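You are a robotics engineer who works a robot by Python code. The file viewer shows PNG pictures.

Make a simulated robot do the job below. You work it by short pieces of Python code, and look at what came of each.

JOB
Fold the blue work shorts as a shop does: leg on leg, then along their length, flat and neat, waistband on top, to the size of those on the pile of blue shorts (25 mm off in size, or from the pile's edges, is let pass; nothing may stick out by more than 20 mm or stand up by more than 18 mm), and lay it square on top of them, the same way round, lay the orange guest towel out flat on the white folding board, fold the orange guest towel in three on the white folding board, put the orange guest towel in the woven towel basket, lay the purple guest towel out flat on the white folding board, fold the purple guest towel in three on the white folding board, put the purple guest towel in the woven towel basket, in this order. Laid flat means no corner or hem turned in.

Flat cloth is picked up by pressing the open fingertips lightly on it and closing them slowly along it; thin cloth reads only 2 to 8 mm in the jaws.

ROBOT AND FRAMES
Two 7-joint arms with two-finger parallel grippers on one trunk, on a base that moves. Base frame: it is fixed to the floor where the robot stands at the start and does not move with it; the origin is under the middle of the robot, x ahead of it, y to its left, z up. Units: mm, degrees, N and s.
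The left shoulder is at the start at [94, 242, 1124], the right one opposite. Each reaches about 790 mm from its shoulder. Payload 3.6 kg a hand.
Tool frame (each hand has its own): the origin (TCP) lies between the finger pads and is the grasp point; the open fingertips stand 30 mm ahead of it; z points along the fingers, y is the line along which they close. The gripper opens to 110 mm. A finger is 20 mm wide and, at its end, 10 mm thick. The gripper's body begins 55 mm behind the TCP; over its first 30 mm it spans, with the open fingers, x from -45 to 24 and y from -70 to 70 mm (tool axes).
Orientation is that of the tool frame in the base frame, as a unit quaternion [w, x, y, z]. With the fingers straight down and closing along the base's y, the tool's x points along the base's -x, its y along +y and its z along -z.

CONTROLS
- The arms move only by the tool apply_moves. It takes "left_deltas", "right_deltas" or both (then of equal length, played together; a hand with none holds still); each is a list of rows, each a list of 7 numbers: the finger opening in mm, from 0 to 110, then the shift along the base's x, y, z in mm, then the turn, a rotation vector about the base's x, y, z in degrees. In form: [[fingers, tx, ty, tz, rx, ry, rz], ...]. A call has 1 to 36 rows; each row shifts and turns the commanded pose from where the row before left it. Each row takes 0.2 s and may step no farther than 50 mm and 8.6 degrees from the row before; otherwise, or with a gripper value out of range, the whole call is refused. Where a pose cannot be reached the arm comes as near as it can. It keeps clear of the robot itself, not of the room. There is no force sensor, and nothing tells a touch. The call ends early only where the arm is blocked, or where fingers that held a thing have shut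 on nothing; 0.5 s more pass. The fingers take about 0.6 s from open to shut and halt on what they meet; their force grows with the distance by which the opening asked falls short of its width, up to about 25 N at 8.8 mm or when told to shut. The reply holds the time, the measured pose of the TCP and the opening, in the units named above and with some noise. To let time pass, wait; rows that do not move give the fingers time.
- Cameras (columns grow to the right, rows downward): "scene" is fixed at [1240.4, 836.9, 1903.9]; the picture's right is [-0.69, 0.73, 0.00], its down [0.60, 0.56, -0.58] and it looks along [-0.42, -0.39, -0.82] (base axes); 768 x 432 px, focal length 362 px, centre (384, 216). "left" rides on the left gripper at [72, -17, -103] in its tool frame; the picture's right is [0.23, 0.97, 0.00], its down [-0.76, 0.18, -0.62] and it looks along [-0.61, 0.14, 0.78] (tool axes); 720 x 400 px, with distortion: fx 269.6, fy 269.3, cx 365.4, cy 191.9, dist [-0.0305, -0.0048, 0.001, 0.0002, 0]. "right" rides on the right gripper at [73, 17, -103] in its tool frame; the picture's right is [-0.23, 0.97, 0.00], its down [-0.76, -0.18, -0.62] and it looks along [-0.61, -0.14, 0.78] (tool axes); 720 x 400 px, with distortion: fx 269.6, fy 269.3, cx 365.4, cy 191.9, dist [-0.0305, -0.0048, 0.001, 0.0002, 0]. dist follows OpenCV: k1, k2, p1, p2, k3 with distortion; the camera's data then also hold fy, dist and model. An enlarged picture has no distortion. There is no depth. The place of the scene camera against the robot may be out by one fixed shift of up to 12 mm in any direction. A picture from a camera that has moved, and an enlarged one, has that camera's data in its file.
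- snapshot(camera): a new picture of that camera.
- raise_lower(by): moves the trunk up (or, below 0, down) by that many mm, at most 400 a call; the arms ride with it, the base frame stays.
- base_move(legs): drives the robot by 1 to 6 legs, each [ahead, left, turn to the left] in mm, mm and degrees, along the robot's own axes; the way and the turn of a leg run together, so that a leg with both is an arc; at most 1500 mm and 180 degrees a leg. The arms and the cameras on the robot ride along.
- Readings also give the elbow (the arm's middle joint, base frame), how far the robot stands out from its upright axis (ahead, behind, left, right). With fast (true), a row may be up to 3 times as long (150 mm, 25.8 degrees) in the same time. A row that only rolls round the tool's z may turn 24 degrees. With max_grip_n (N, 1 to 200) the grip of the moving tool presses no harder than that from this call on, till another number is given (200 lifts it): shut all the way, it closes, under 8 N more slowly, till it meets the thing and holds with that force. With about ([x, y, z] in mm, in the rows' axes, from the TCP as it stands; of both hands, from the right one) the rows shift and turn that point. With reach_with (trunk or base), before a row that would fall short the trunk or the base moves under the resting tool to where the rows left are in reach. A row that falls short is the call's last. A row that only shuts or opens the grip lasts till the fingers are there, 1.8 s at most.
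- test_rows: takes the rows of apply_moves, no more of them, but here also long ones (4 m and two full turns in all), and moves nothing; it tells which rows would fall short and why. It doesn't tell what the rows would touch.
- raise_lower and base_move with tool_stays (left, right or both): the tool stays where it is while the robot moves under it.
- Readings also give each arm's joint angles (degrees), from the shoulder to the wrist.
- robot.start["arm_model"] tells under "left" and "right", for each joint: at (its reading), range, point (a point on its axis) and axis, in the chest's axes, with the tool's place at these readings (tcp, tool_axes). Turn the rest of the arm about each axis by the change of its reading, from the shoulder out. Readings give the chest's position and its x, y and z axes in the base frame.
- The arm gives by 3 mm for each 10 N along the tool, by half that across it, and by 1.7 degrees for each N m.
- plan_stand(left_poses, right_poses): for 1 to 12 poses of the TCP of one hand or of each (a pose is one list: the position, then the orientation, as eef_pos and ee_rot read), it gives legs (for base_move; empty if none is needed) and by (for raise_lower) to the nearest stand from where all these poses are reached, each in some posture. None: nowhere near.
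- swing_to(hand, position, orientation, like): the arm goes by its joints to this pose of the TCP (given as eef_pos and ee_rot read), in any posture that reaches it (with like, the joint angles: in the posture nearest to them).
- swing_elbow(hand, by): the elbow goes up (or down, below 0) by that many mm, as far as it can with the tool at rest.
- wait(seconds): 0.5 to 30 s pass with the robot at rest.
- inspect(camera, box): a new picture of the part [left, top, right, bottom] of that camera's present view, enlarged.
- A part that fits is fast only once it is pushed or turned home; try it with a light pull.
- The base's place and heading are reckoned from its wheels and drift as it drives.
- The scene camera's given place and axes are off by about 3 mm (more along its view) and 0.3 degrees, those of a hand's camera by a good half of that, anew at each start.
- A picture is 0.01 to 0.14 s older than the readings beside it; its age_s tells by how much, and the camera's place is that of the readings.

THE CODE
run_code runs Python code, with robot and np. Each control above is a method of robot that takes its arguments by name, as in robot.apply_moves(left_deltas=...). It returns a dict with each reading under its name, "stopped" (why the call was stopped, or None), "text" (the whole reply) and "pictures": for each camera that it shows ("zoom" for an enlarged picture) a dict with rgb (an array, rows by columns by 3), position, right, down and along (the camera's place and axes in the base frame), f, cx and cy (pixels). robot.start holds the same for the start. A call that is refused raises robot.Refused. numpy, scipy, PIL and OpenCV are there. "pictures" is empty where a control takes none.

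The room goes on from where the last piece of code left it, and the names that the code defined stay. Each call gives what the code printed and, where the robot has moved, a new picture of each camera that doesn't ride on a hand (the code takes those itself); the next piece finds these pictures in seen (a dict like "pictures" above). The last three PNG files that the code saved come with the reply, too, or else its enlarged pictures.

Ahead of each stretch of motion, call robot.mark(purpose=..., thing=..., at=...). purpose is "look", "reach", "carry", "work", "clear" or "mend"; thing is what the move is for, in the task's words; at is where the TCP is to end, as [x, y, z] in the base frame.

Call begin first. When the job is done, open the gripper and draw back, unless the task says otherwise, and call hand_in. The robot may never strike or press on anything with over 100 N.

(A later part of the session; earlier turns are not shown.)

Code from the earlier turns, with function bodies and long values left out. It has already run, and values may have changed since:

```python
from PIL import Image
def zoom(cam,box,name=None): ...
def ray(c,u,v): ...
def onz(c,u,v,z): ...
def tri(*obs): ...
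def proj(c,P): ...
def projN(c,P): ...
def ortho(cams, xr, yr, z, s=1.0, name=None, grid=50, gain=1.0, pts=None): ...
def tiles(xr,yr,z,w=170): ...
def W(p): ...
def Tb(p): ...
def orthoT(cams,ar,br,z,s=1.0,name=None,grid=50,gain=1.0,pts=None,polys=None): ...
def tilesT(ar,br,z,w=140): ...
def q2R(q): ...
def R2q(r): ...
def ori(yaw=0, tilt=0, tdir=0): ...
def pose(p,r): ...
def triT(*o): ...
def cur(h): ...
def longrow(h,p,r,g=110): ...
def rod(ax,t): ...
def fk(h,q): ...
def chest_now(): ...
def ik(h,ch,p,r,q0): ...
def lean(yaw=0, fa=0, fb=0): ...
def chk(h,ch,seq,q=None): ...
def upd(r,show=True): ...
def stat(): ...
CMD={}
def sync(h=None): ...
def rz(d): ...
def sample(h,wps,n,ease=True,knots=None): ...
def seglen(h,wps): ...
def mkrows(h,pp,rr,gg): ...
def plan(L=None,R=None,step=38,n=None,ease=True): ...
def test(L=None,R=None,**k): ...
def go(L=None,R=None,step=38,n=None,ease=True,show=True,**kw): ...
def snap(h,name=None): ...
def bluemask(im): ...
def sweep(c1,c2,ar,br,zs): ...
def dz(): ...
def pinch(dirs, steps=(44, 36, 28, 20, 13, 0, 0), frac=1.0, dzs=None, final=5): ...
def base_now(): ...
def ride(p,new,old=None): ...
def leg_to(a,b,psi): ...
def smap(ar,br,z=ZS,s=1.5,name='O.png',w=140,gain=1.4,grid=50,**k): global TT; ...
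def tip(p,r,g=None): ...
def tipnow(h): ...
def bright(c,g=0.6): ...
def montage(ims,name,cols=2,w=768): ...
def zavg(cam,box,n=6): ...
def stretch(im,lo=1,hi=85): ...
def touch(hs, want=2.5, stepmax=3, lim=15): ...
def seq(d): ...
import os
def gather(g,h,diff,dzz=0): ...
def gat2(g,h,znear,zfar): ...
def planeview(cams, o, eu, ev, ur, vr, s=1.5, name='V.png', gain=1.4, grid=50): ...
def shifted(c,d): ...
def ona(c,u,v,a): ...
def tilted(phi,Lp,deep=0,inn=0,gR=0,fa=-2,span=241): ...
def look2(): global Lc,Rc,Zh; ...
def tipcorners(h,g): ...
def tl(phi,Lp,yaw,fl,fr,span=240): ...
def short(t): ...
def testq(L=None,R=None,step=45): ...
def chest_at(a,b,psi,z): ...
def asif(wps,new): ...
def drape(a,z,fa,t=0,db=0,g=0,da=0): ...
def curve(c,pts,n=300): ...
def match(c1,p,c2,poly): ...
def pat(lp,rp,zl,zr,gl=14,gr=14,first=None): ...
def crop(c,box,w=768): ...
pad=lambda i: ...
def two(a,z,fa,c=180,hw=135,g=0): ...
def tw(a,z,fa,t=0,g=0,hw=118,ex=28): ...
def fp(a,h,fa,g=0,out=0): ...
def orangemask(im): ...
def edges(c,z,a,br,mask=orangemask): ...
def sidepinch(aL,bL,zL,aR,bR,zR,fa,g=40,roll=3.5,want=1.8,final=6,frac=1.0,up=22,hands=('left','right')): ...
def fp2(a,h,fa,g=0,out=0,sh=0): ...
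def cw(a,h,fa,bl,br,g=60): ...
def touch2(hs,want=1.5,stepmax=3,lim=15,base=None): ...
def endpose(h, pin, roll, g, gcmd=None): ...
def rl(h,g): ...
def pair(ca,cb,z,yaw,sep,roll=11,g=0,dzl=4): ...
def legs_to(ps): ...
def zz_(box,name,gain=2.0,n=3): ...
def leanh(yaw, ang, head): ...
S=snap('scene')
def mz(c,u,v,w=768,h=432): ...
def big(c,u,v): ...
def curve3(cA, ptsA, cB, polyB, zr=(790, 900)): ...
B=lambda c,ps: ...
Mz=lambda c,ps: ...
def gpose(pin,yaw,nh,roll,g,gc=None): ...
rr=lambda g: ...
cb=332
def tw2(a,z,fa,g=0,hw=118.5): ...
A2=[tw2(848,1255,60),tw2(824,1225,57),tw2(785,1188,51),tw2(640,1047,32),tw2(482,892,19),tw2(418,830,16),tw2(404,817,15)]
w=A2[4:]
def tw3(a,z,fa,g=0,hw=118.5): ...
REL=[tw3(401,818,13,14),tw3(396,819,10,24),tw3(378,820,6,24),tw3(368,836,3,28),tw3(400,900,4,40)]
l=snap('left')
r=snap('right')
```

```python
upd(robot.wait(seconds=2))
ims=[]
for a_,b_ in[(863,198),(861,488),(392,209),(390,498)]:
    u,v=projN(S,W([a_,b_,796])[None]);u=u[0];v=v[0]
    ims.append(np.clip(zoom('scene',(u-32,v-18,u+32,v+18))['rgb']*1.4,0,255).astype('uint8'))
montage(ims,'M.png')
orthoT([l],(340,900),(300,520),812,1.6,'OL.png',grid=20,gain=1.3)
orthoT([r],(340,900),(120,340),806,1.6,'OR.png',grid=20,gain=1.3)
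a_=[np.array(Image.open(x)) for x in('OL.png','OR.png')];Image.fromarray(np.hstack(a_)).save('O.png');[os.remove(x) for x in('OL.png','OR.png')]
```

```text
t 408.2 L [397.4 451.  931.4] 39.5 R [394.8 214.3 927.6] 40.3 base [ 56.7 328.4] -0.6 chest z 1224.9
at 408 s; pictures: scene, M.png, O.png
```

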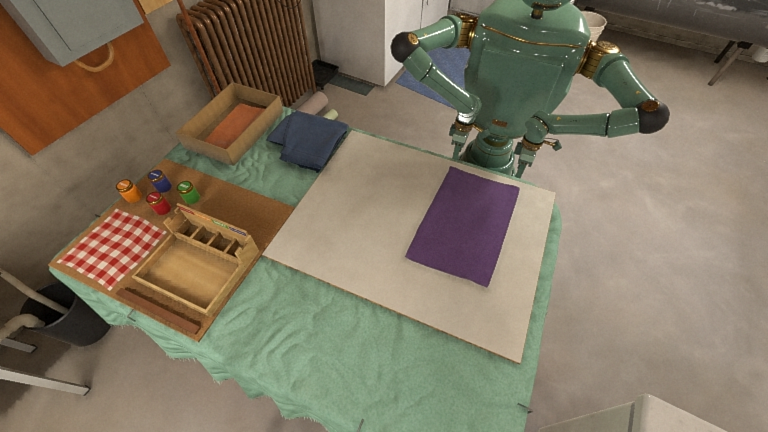

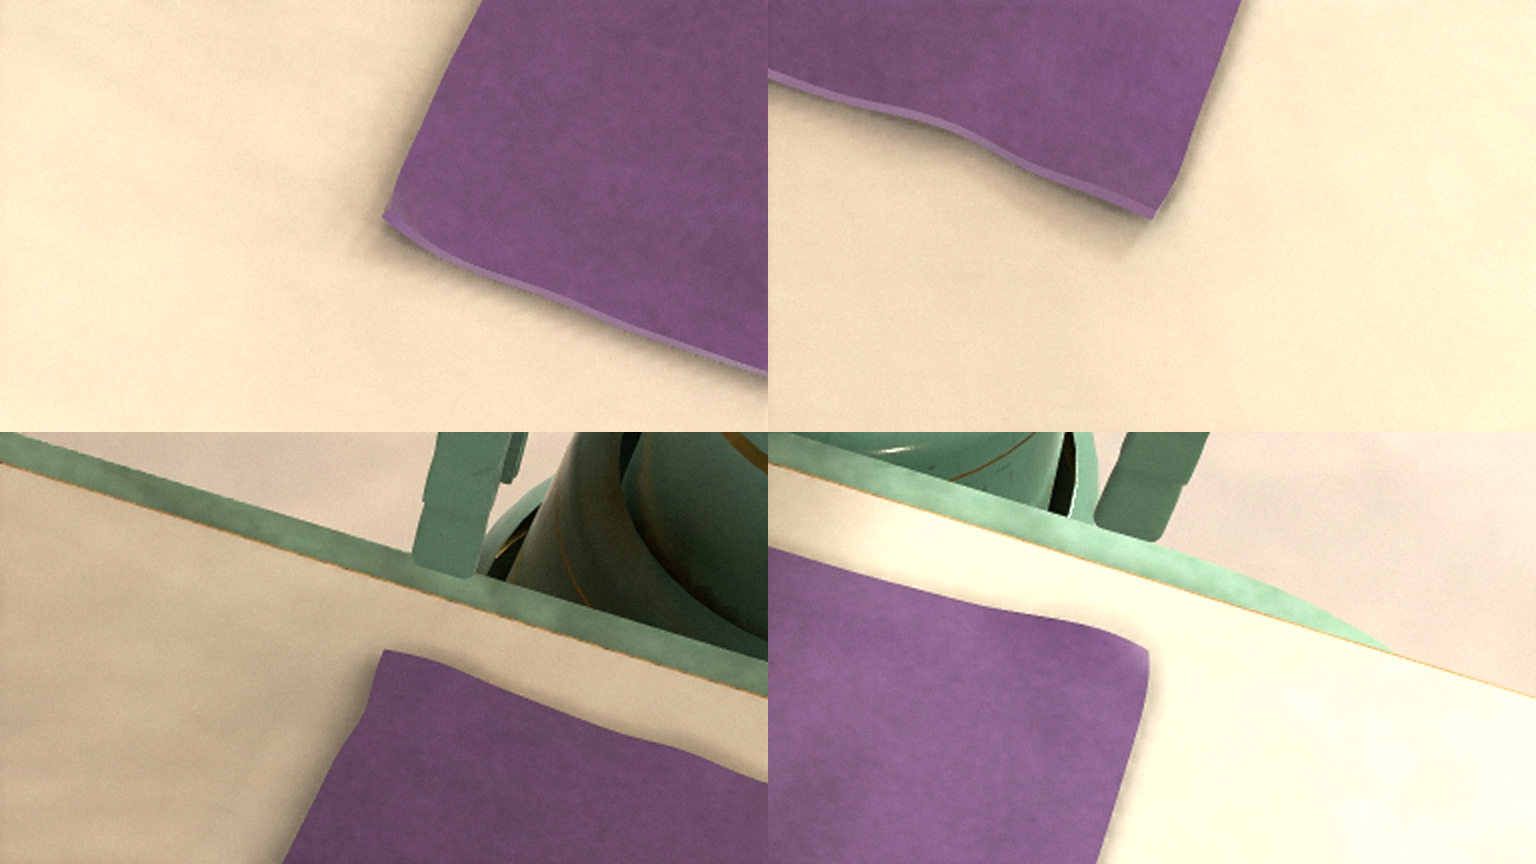

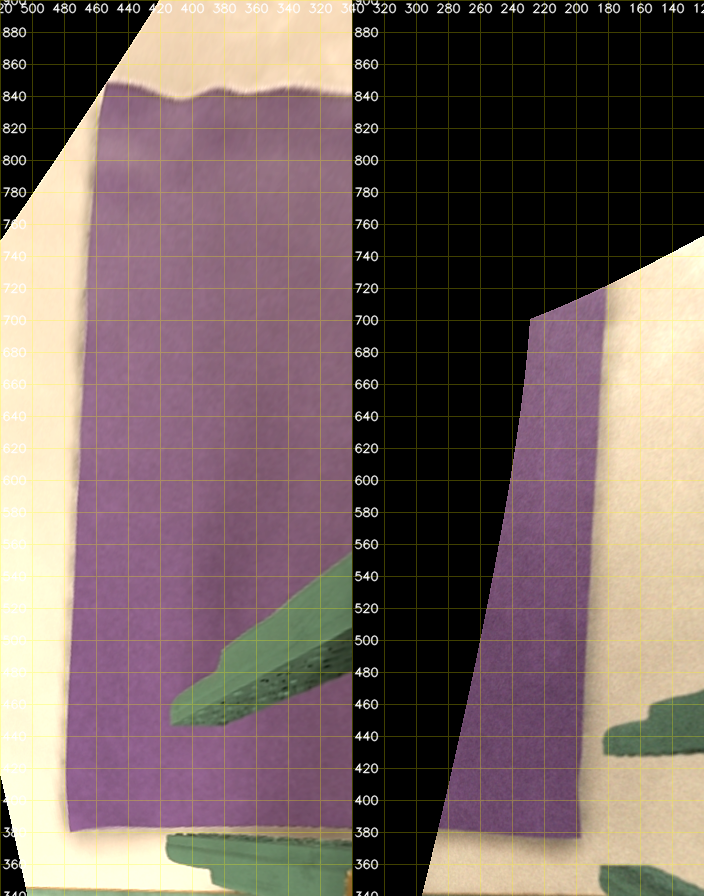

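```python
AX=-2.6
def bl(a): return 454+np.tan(np.radians(AX))*(a-400)
def br(a): return 223+np.tan(np.radians(AX))*(a-400)
def zl(a): return 809+(a-400)*0.009
def zr(a): return 805.5-(a-400)*0.004
def hp(a,h,fa,g=0,da=-6,out=0):
    return tip([a,bl(a)+out,zl(a)+h],leanh(-90+AX,fa,AX),g),tip([a+da,br(a)-out,zr(a)+h],leanh(-90+AX,fa,AX),g)
b_=base_now()
for cz in(1150,1116,1080):
    st=(b_[0],b_[1],b_[2],cz)
    w=[hp(390,40,5,36),hp(390,0,5,36),hp(403,0,10),hp(470,75,5),hp(533,102,0),hp(600,64,-8),hp(656,12,-12),hp(685,14,-6,24)]
    print(cz);test(asif([x[0] for x in w],st),asif([x[1] for x in w],st),step=40)
    for af in(720,740,760,780):
        w=[hp(600,60,0,36),hp(af-5,30,-4,36),hp(af-5,0,-5,36),hp(af-22,0,-10)]
        print(' far',af,end=' ');test(asif([x[0] for x in w],st),asif([x[1] for x in w],st),step=40)
```

```text
1150
15 rows: every row is in reach
 far 720 12 rows: left hand would fall short: row 10, 11 (row 10: the arm is stretched; short by 8.0 mm and 0.0 degrees; the last pose is in reach with the trunk moved by -50.0 mm; with reach_with the robot looks for a place from which the rows are in reach)
right hand would fall short: row 10, 11 (row 10: the arm is stretched; short by 7.0 mm and 0.0 degrees; the last pose is in reach with the trunk moved by -50.0 mm; with reach_with the robot looks for a place from which the rows are in reach)
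 far 740 13 rows: left hand would fall short: row 10, 11, 12 (row 10: the arm is stretched; short by 15.0 mm and 0.0 degrees; the last pose is in reach with the trunk moved by -100.0 mm; with reach_with the robot looks for a place from which the rows are in reach)
right hand would fall short: row 10, 11, 12 (row 10: the arm is stretched; short by 13.0 mm and 1.0 degrees; the last pose is in reach with the trunk moved by -100.0 mm; with reach_with the robot looks for a place from which the rows are in reach)
 far 760 14 rows: left hand would fall short: row 10, 11, 12, 13 (row 10: the arm is stretched; short by 12.0 mm and 0.0 degrees; the last pose is in reach with the trunk moved by -200.0 mm; with reach_with the robot looks for a place from which the rows are in reach)
right hand would fall short: row 10, 11, 12, 13 (row 10: the arm is stretched; short by 11.0 mm and 0.0 degrees; the last pose is in reach with the trunk moved by -150.0 mm; with reach_with the robot looks for a place from which the rows are in reach)
 far 780 14 rows: left hand would fall short: row 10, 11, 12, 13 (row 10: the arm is stretched; short by 28.0 mm and 1.0 degrees; the last pose is in reach with the trunk moved by -250.0 mm; with reach_with the robot looks for a place from which the rows are in reach)
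right hand would fall short: row 10, 11, 12, 13 (row 10: the arm is stretched; short by 27.0 mm and 1.0 degrees; the last pose is in reach with the trunk moved by -250.0 mm; with reach_with the robot looks for a place from which the rows are in reach)
1116
16 rows: every row is in reach
 far 720 12 rows: every row is in reach
 far 740 13 rows: left hand would fall short: row 11, 12 (row 11: the arm is stretched; short by 13.0 mm and 1.0 degrees; the last pose is in reach with the trunk moved by -100.0 mm; with reach_with the robot looks for a place from which the rows are in reach)
right hand would fall short: row 11, 12 (row 11: the arm is stretched; short by 11.0 mm and 1.0 degrees; the last pose is in reach with the trunk moved by -50.0 mm; with reach_with the robot looks for a place from which the rows are in reach)
 far 760 14 rows: left hand would fall short: row 11, 12, 13 (row 11: the arm is stretched; short by 19.0 mm and 1.0 degrees; the last pose is in reach with the trunk moved by -150.0 mm; with reach_with the robot looks for a place from which the rows are in reach)
right hand would fall short: row 11, 12, 13 (row 11: the arm is stretched; short by 17.0 mm and 1.0 degrees; the last pose is in reach with the trunk moved by -150.0 mm; with reach_with the robot looks for a place from which the rows are in reach)
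 far 780 15 rows: left hand would fall short: row 11, 12, 13, 14 (row 11: the arm is stretched; short by 18.0 mm and 0.0 degrees; no clear posture reaches the last pose from here; it does with the base 100.0 mm ahead and 0.0 to the left and the trunk moved by -150.0; with reach_with the robot looks for a place from which the rows are in reach)
right hand would fall short: row 11, 12, 13, 14 (row 11: the arm is stretched; short by 17.0 mm and 0.0 degrees; no clear posture reaches the last pose from here; it does with the base 100.0 mm ahead and 0.0 to the left; with reach_with the robot looks for a place from which the rows are in reach)
1080
17 rows: left hand would fall short: row 4, 5 (row 4: joint 4 at its end (1 is at the shoulder); short by 7.0 mm and 1.0 degrees; another posture of the arm reaches the last pose; with reach_with the robot looks for a place from which the rows are in reach)
 far 720 12 rows: every row is in reach
 far 740 14 rows: every row is in reach
 far 760 14 rows: left hand would fall short: row 12, 13 (row 12: the arm is stretched; short by 16.0 mm and 1.0 degrees; the last pose is in reach with the trunk moved by -150.0 mm; with reach_with the robot looks for a place from which the rows are in reach)
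right hand would fall short: row 12, 13 (row 12: the arm is stretched; short by 14.0 mm and 1.0 degrees; the last pose is in reach with the trunk moved by -100.0 mm; with reach_with the robot looks for a place from which the rows are in reach)
 far 780 15 rows: left hand would fall short: row 12, 13, 14 (row 12: the arm is stretched; short by 22.0 mm and 1.0 degrees; no clear posture reaches the last pose from here; it does with the base 100.0 mm ahead and 0.0 to the left; it does with the tool turned by [9.0, -29.0, 0.0] degrees about the base axes; with reach_with the robot looks for a place from which the rows are in reach)
right hand would fall short: row 12, 13, 14 (row 12: the arm is stretched; short by 20.0 mm and 1.0 degrees; no clear posture reaches the last pose from here; it does with the base 100.0 mm ahead and 0.0 to the left; it does with the tool turned by [27.0, -14.0, -1.0] degrees about the base axes; with reach_with the robot looks for a place from which the rows are in reach)
at 408 s; pictures: scene
```

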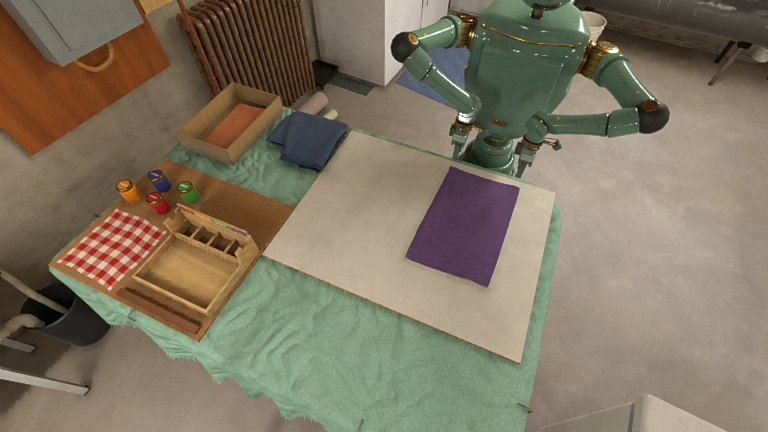

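```python
robot.mark(purpose='reach',thing='purple guest towel',at=W([388,454,840]).tolist())
r_=robot.raise_lower(by=-113,tool_stays='both');upd(r_);print(r_['stopped']);sync()
def hempose(h,pin,sg,roll,g,gc=None):
    # sg=+1: cloth lies toward +a of the hem; pin is the inner pad's tip
    return gpose(pin,-90+AX,AX if sg>0 else AX+180,roll,g,gc)
PN={'left':np.array([381+26,bl(400),zl(400)+1.]),'right':np.array([377+26,br(400),zr(400)+1.])}
rr=lambda g:np.degrees(np.arcsin(4.6/(max(g,16)+10)))
LR=[[hempose(h,PN[h]+[0,0,30],1,rr(36),36)] for h in('left','right')]
if test(*LR,step=25): go(*LR,step=25);print(dz())
l=snap('left');r=snap('right')
orthoT([l],(340,460),(400,520),810,5,'OL.png',grid=10,gain=1.3)
orthoT([r],(340,460),(170,290),805,5,'OR.png',grid=10,gain=1.3)
a_=[np.array(Image.open(x)) for x in('OL.png','OR.png')];Image.fromarray(np.hstack(a_)).save('O.png');[os.remove(x) for x in('OL.png','OR.png')]
```

```text
t 410.4 L [397.8 451.  931.7] 39.5 R [394.8 214.4 927.9] 40.3 base [ 56.7 328.3] -0.6 chest z 1113.7
None
3 rows: every row is in reach
t 411.7 L [385.1 454.9 867. ] 36.7 R [381.9 223.5 864.1] 37.5 base [ 56.7 328.3] -0.6 chest z 1113.9
{'l': [-1.0, -0.0, -1.0], 'r': [-0.2, -0.4, -0.4]}
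at 412 s; pictures: scene, O.png
```

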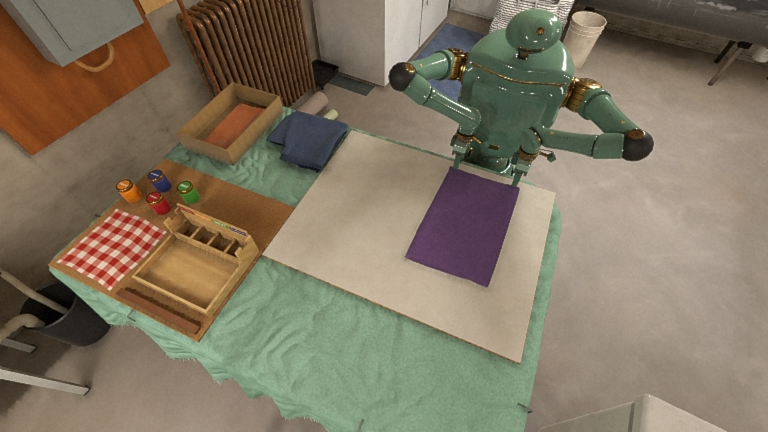

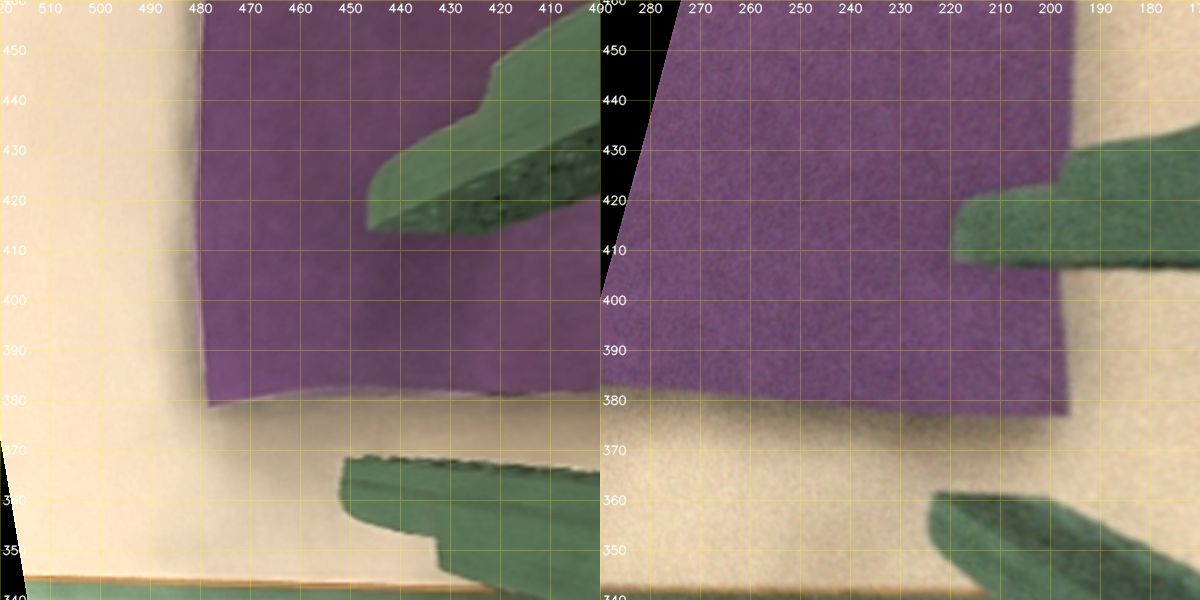

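```python
def hempinch(PN,sg,base,g0=36,want=1.8):
    LR=[[hempose(h,PN[h]+[0,0,1.5],sg,rr(g0),g0)] for h in('left','right')]
    assert test(*LR,step=16)
    go(*LR,step=16,show=False);print(dz())
    touch2(['left','right'],want=want,stepmax=2,lim=11,base=base)
    o={h:CMD[h][0][2]-hempose(h,PN[h],sg,rr(g0),g0)[0][2]-0.4 for h in CMD};print(o)
    gs=[(x,x) for x in np.arange(g0-5,12,-5.5)]+[(7,0),(5,0)]
    seq({h:[hempose(h,PN[h]+[0,0,o[h]],sg,rr(g),g,gc) for g,gc in gs] for h in CMD});print(dz())
hempinch(PN,1,{'left':-0.6,'right':-0.3})
lz=zoom('left',(260,60,480,220));rz_=zoom('right',(240,60,460,220));z=zoom('scene',(430,140,540,200))
montage([np.clip(x['rgb']*1.5,0,255).astype('uint8') for x in (lz,rz_,z)],'M.png')
```

```text
2 rows: every row is in reach
{'l': [-0.7, -0.0, -0.3], 'r': [0.6, -0.3, -0.7]}
{'l': [-0.4, -0.4, -0.4], 'r': [-0.0, 0.1, 0.6]}
{'l': [-0.4, -0.4, 1.1], 'r': [-0.1, 0.1, 1.5]}
t 413.9 L [385.7 454.6 836.6] 36.4 R [382.  224.  834.6] 37.5 base [ 56.7 328.4] -0.6 chest z 1113.8
{'left': np.float64(-2.9), 'right': np.float64(-1.8496231131986405)}
t 415.7 L [397.8 454.  836.2] 3.4 R [395.  222.2 835.6] 3.1 base [ 56.7 328.3] -0.6 chest z 1113.7
{'l': [-1.5, -0.4, 0.0], 'r': [-0.2, -1.2, 1.9]}
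at 416 s; pictures: scene, M.png
```

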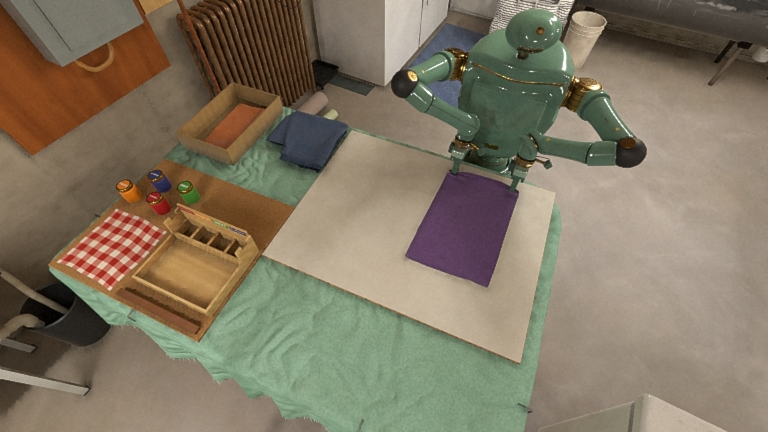

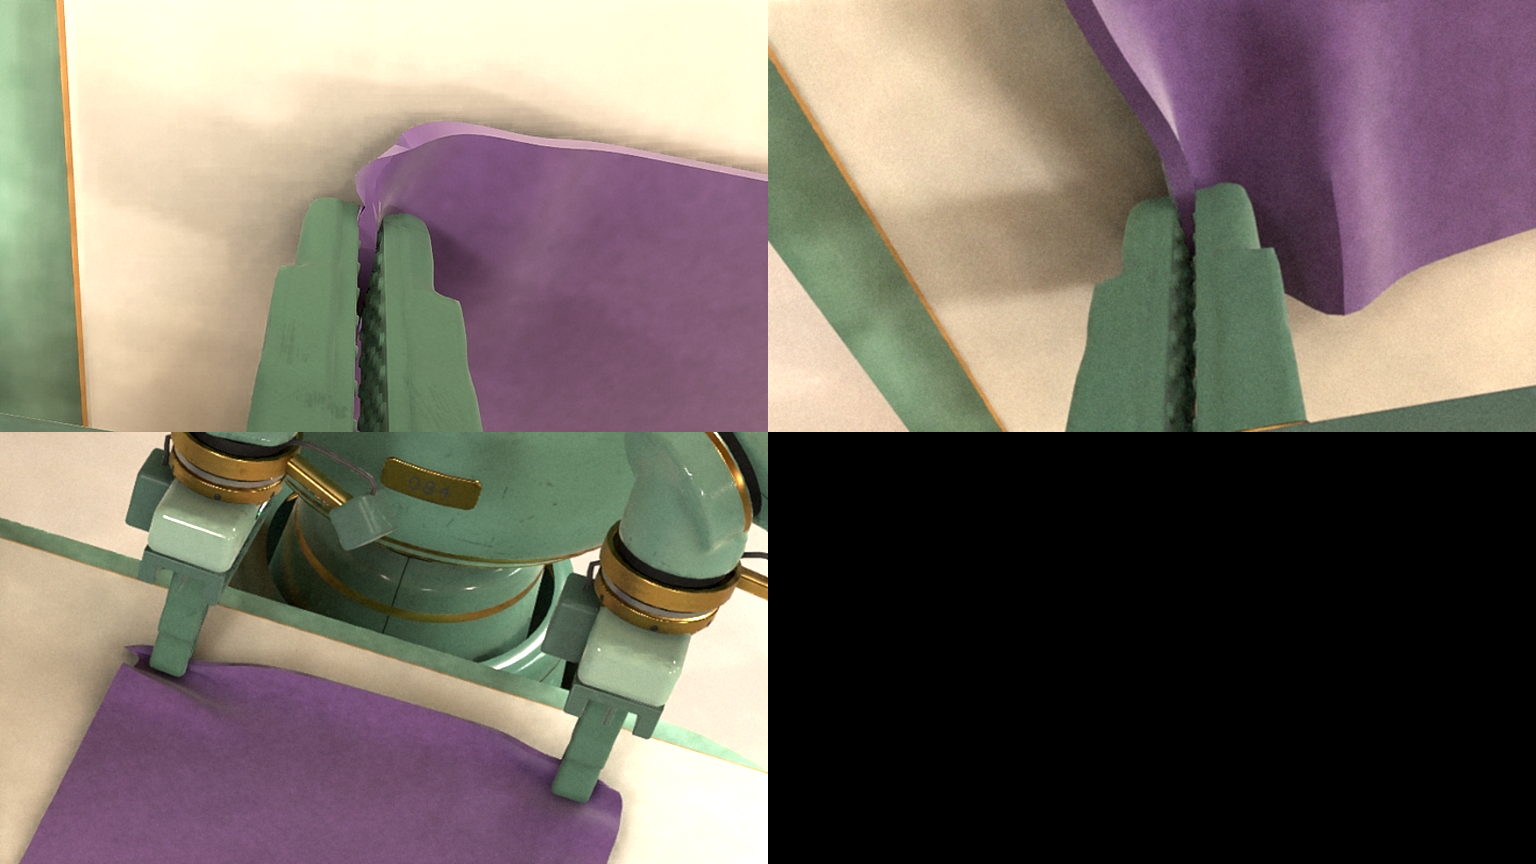

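```python
robot.mark(purpose='work',thing='purple guest towel',at=W([668,442,855]).tolist())
hq=lambda a,h,fa,g=0,out=0:hp(a,h,fa,g,da=-4.5,out=out)
w=[hq(408,14,10),hq(432,45,8),hq(476,88,5),hq(533,112,0),hq(598,76,-6)]
if test([x[0] for x in w],[x[1] for x in w],step=22):
    go([x[0] for x in w],[x[1] for x in w],step=22);print(dz())
l=snap('left');r=snap('right');z=zoom('scene',(390,140,570,300))
montage([np.clip(x['rgb']*1.4,0,255).astype('uint8') for x in (l,r,z)],'M.png')
smap((400,920),(130,560),z=796,s=1.6,gain=1.3)
```

```text
12 rows: every row is in reach
t 418.6 L [601.  445.2 915. ] 3.1 R [596.6 214.1 909.7] 2.8 base [ 56.7 328.4] -0.6 chest z 1112.8
{'l': [-0.1, 0.3, -1.6], 'r': [-0.0, 0.2, -0.8]}
at 419 s; pictures: scene, M.png, O.png
```

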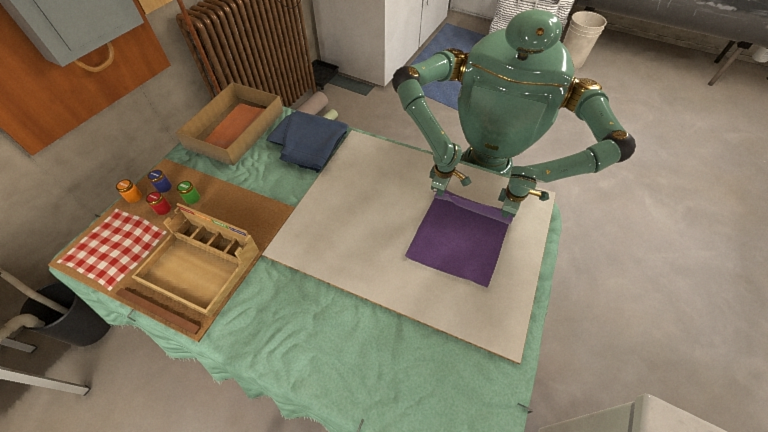

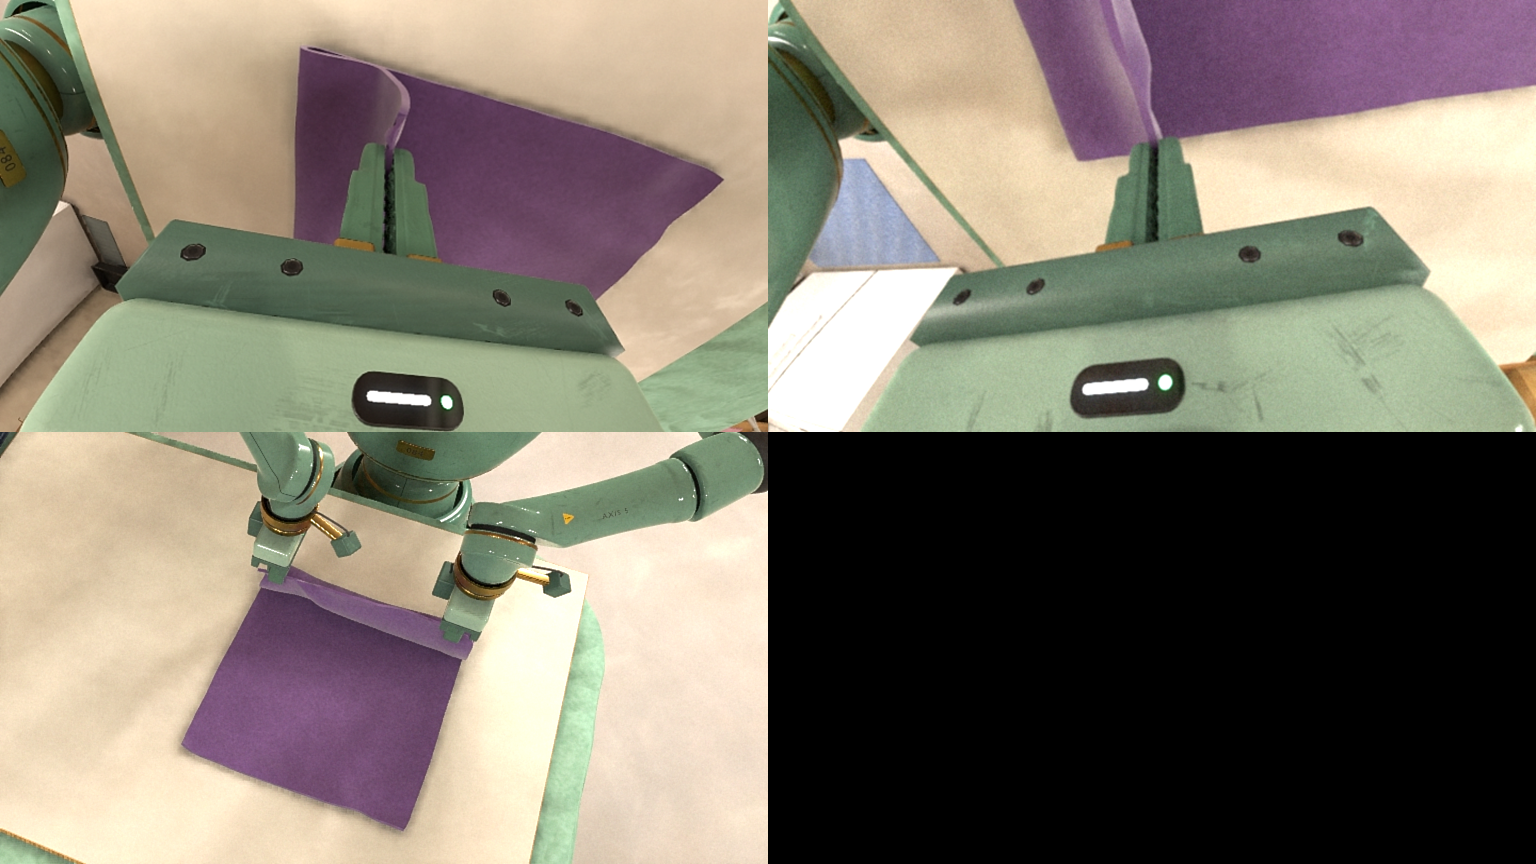

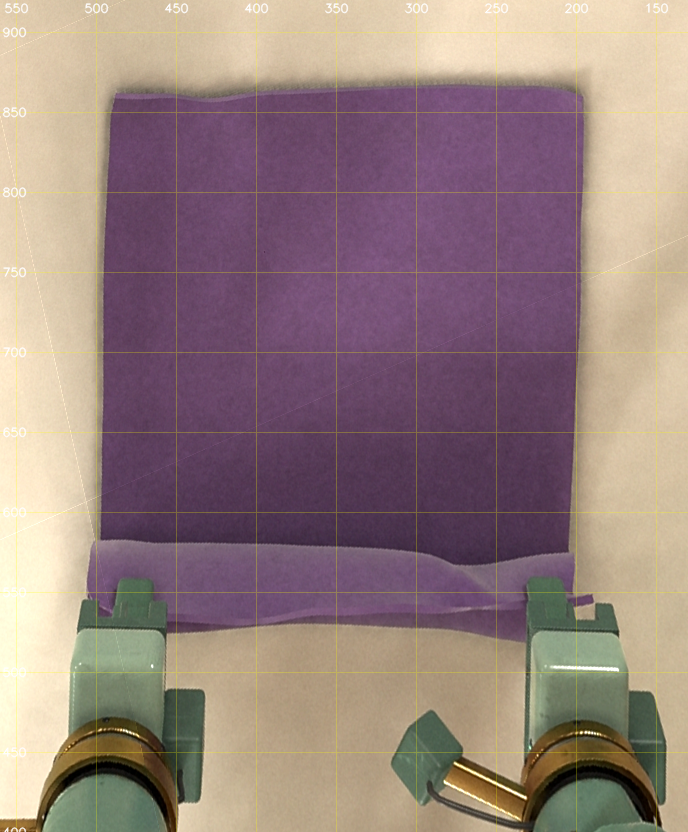

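```python
w=[hq(645,34,-10),hq(665,16,-12)]
if test([x[0] for x in w],[x[1] for x in w],step=16):
    go([x[0] for x in w],[x[1] for x in w],step=16);print(dz())
l=snap('left');r=snap('right');z=zoom('scene',(390,140,570,300))
montage([np.clip(x['rgb']*1.4,0,255).astype('uint8') for x in (l,r)],'M.png')
orthoT([l],(480,880),(340,520),818,2,'OL.png',grid=20,gain=1.5)
orthoT([r],(480,880),(150,330),812,2,'OR.png',grid=20,gain=1.5)
smap((480,880),(150,540),z=800,s=2,gain=1.4,grid=20)
a_=[np.array(Image.open(x)) for x in('OL.png','OR.png','O.png')];Image.fromarray(np.hstack(a_)).save('V.png');[os.remove(x) for x in('OL.png','OR.png','O.png')]
```

```text
6 rows: every row is in reach
t 420.6 L [671.  441.7 854.9] 3.1 R [666.5 210.7 849. ] 2.8 base [ 56.7 328.3] -0.6 chest z 1112.9
{'l': [-0.2, 0.0, -1.8], 'r': [-0.2, -0.0, -0.8]}
at 421 s; pictures: scene, M.png, V.png
```

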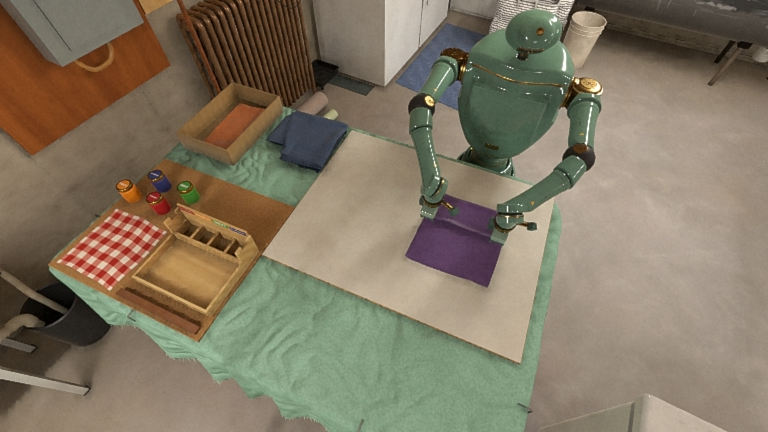

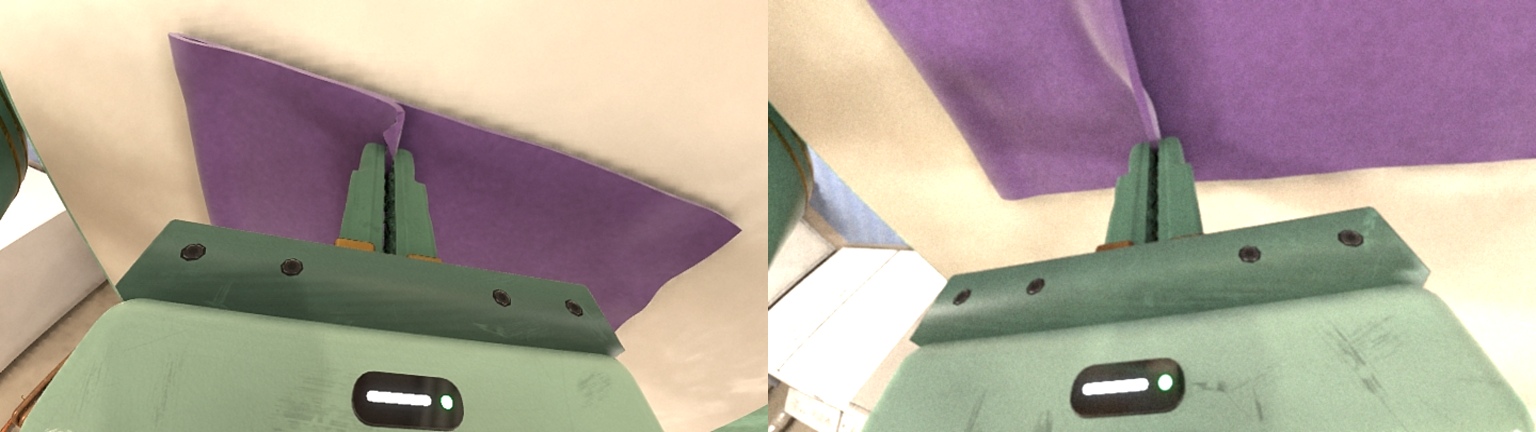

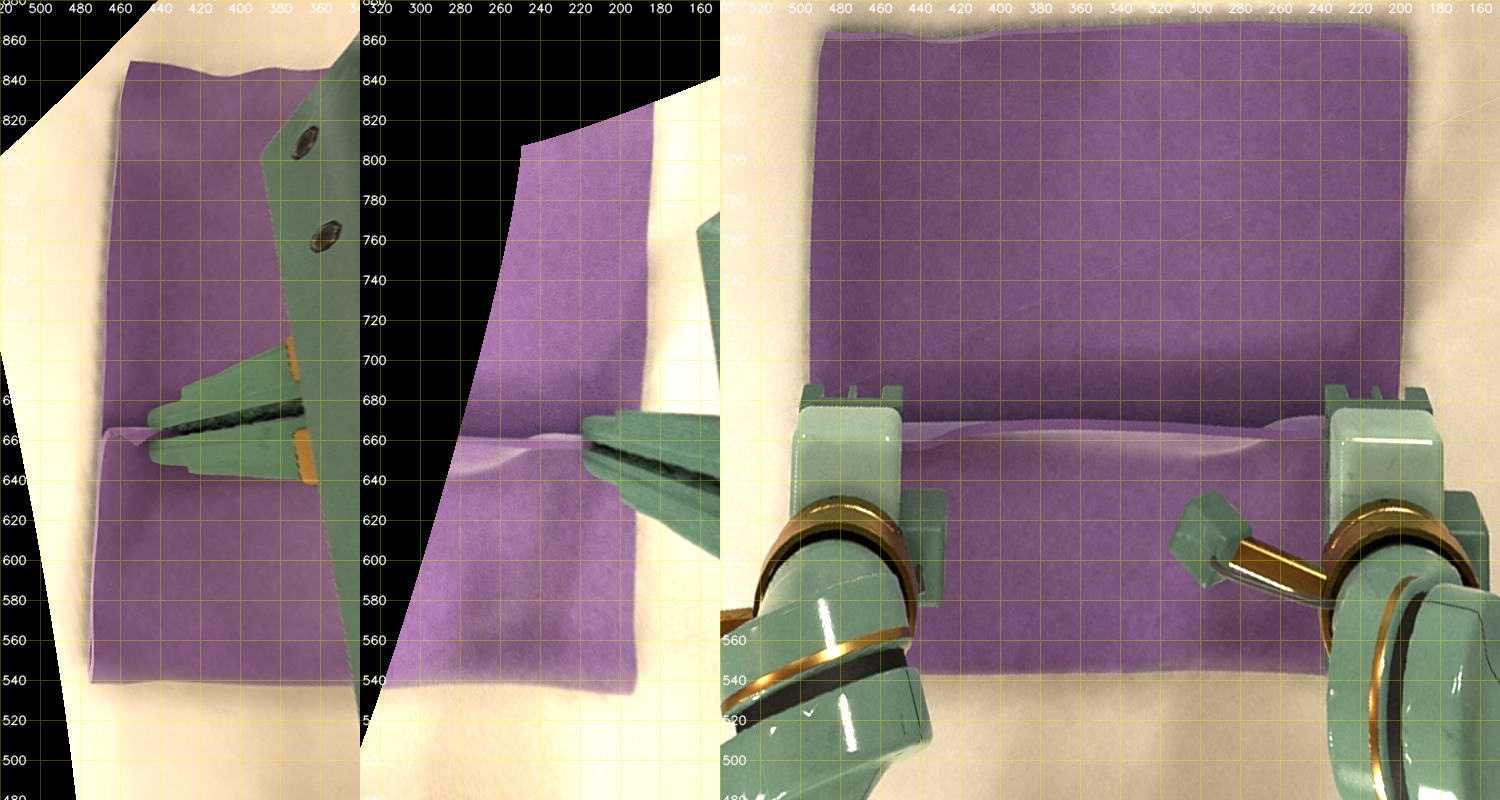

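```python
robot.mark(purpose='clear',thing='purple guest towel',at=W([585,446,870]).tolist())
w=[hq(668,16,-10,14),hq(674,16,-7,24)]
w2=[hq(695,16,-2,24),hq(700,30,0,26),hq(660,55,0,45),hq(588,36,0,60)]
if test([x[0] for x in w+w2],[x[1] for x in w+w2],step=20):
    seq({'left':[x[0] for x in w],'right':[x[1] for x in w]})
    go([x[0] for x in w2],[x[1] for x in w2],step=20);print(dz())
l=snap('left');r=snap('right')
montage([np.clip(x['rgb']*1.4,0,255).astype('uint8') for x in (l,r)],'M.png')
smap((480,880),(150,540),z=800,s=2,gain=1.4,grid=20)
```

```text
10 rows: every row is in reach
t 421.6 L [678.  441.  856.2] 24.1 R [673.8 210.1 849.5] 23.8 base [ 56.7 328.4] -0.6 chest z 1112.8
t 423.8 L [587.8 446.4 874.6] 60.2 R [583.8 214.7 870.5] 60.2 base [ 56.7 328.4] -0.6 chest z 1111.7
{'l': [-0.2, 0.9, -2.1], 'r': [0.3, 0.2, -0.2]}
at 424 s; pictures: scene, M.png, O.png
```

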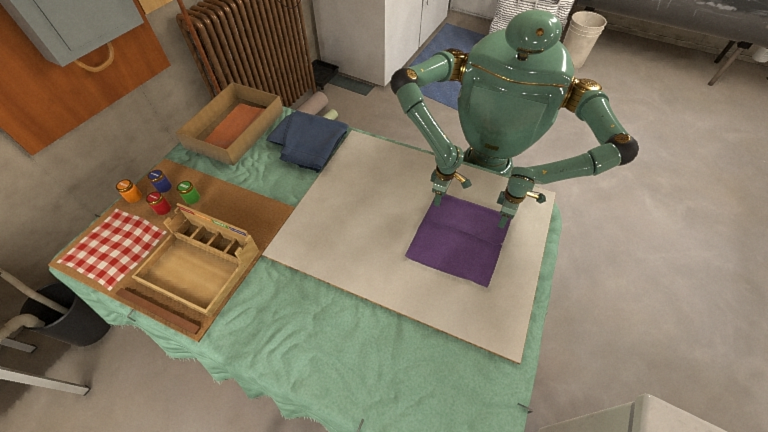

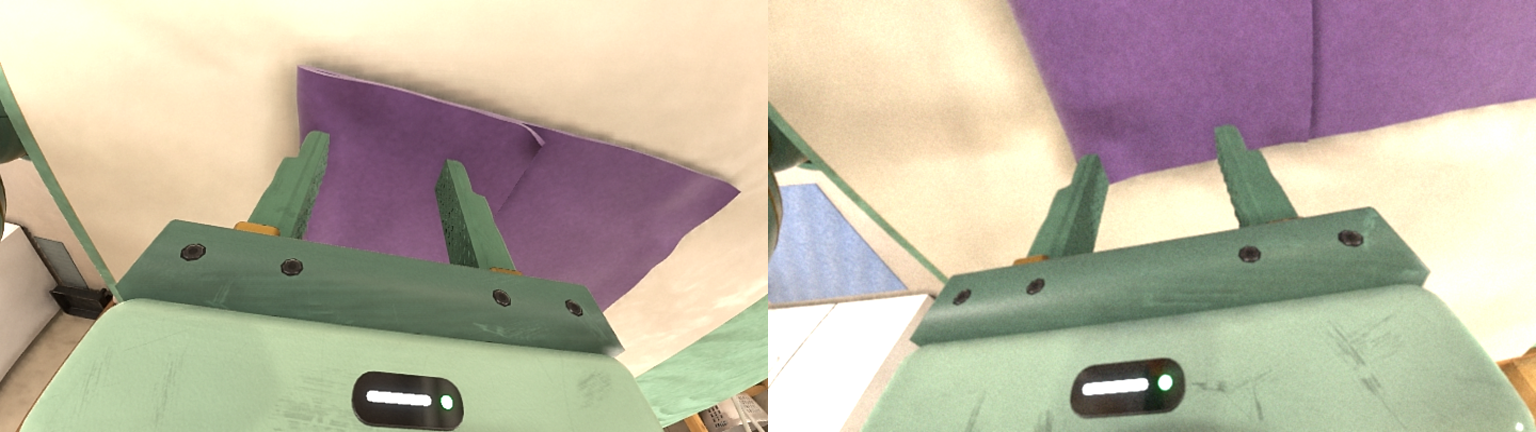

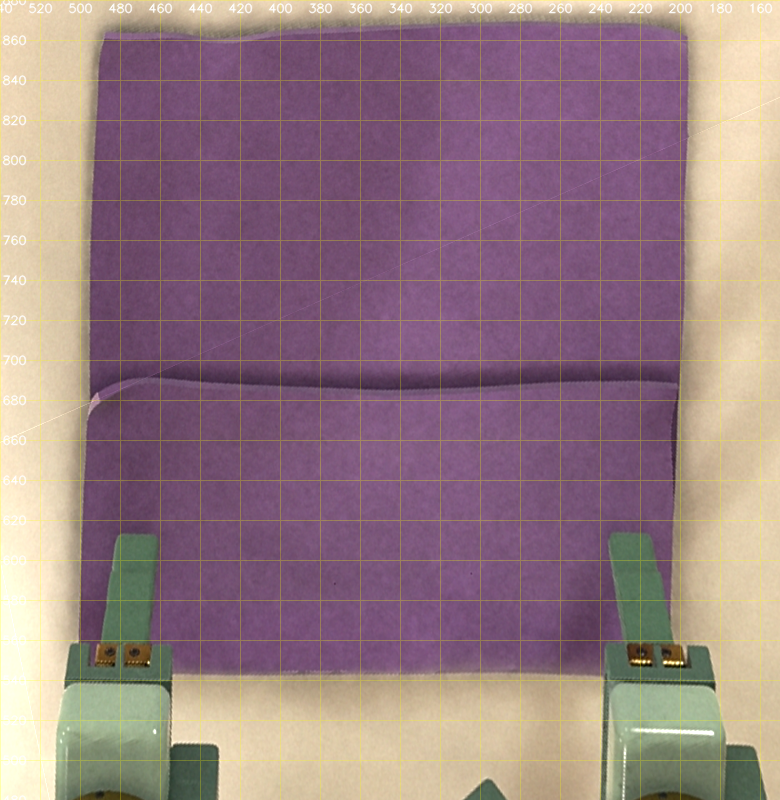

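```python
lz=zoom('left',(450,90,560,160));u,v=projN(S,W([682,490,802])[None]);z=zoom('scene',(u[0]-20,v[0]-12,u[0]+20,v[0]+12))
montage([np.clip(x['rgb']*1.7,0,255).astype('uint8') for x in (lz,z)],'M.png')
```

```text
at 424 s; pictures: M.png
```

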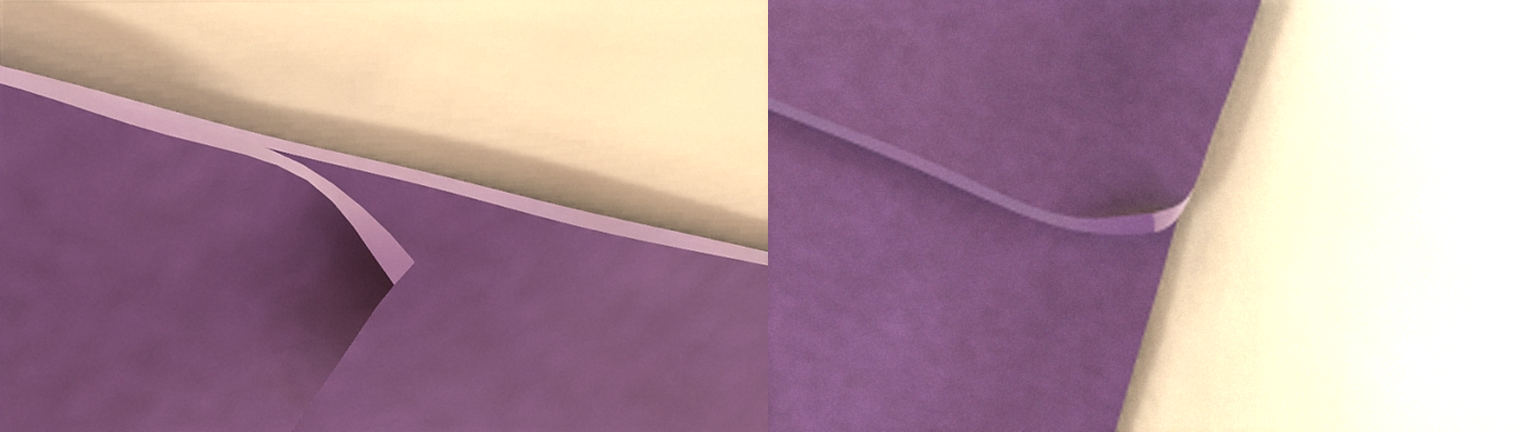

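```python
robot.mark(purpose='work',thing='purple guest towel',at=W([483,461,843]).tolist())
Rh=leanh(-90+AX,0,0)
L=[tip([606,446,832],Rh,92),tip([610,448,822],Rh,96),tip([618,456,818],Rh,104)]
R=[tip([600,216,826],Rh,92),tip([604,216,816],Rh,96),tip([606,216,811.5],Rh,100)]
if test(L,R,n=5):
    go(L,R,n=5);print(dz())
    touch2(['left','right'],want=1.3,stepmax=2,lim=9,base={'left':-2.0,'right':-0.4})
l=snap('left');r=snap('right')
montage([np.clip(x['rgb']*1.4,0,255).astype('uint8') for x in (l,r)],'M.png')
```

```text
5 rows: every row is in reach
t 425.7 L [617.4 456.5 846.3] 104.2 R [605.7 216.1 841. ] 98.0 base [ 56.7 328.3] -0.6 chest z 1111.7
{'l': [-0.6, 0.5, -1.7], 'r': [-0.3, 0.1, -0.5]}
{'l': [-0.5, 0.2, -0.9], 'r': [-0.0, 0.1, 0.1]}
{'l': [-0.5, 0.2, -0.8], 'r': [0.0, 0.2, 1.2]}
t 427.1 L [617.5 456.2 845.2] 104.2 R [606.  216.2 838.7] 100.2 base [ 56.7 328.3] -0.6 chest z 1111.7
at 427 s; pictures: scene, M.png
```

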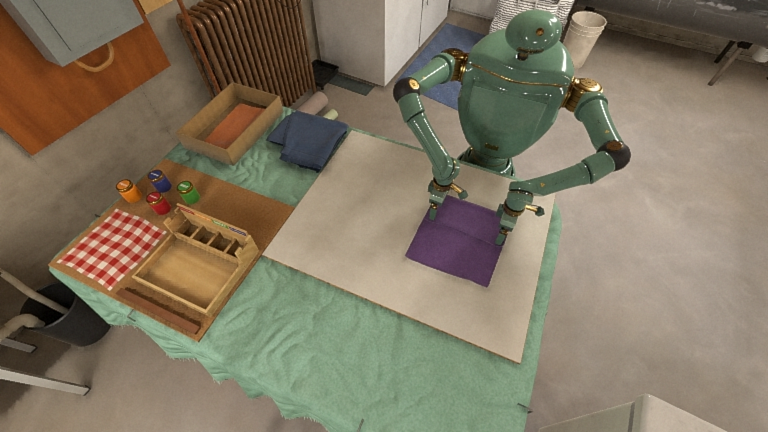

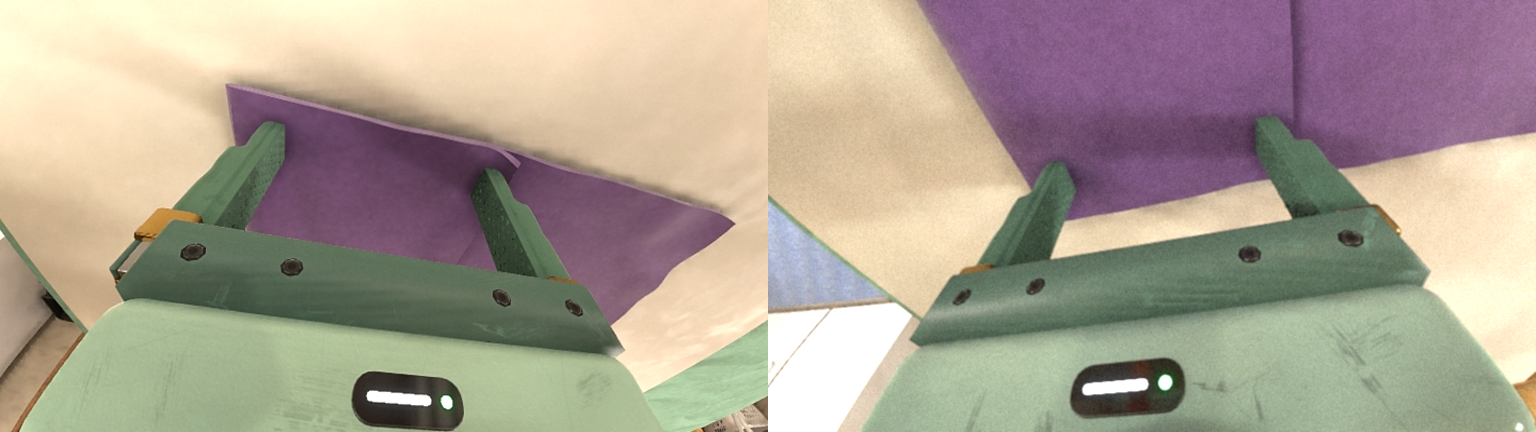

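```python
pl=CMD['left'][0].copy();pr=CMD['right'][0].copy()
go([(pl+[-50,0,-0.5],)],[(pr+[-50,0,0.3],)],n=4);print(dz())
l=snap('left');r=snap('right')
montage([np.clip(x['rgb']*1.4,0,255).astype('uint8') for x in (l,r)],'M.png')
smap((380,880),(150,540),z=800,s=1.8,gain=1.4,grid=20)
```

```text
t 428.7 L [568.7 456.4 844.8] 104.4 R [557.  216.  838.5] 100.2 base [ 56.7 328.3] -0.6 chest z 1112.0
{'l': [0.7, 0.4, -0.7], 'r': [1.0, -0.0, 0.7]}
at 429 s; pictures: scene, M.png, O.png
```

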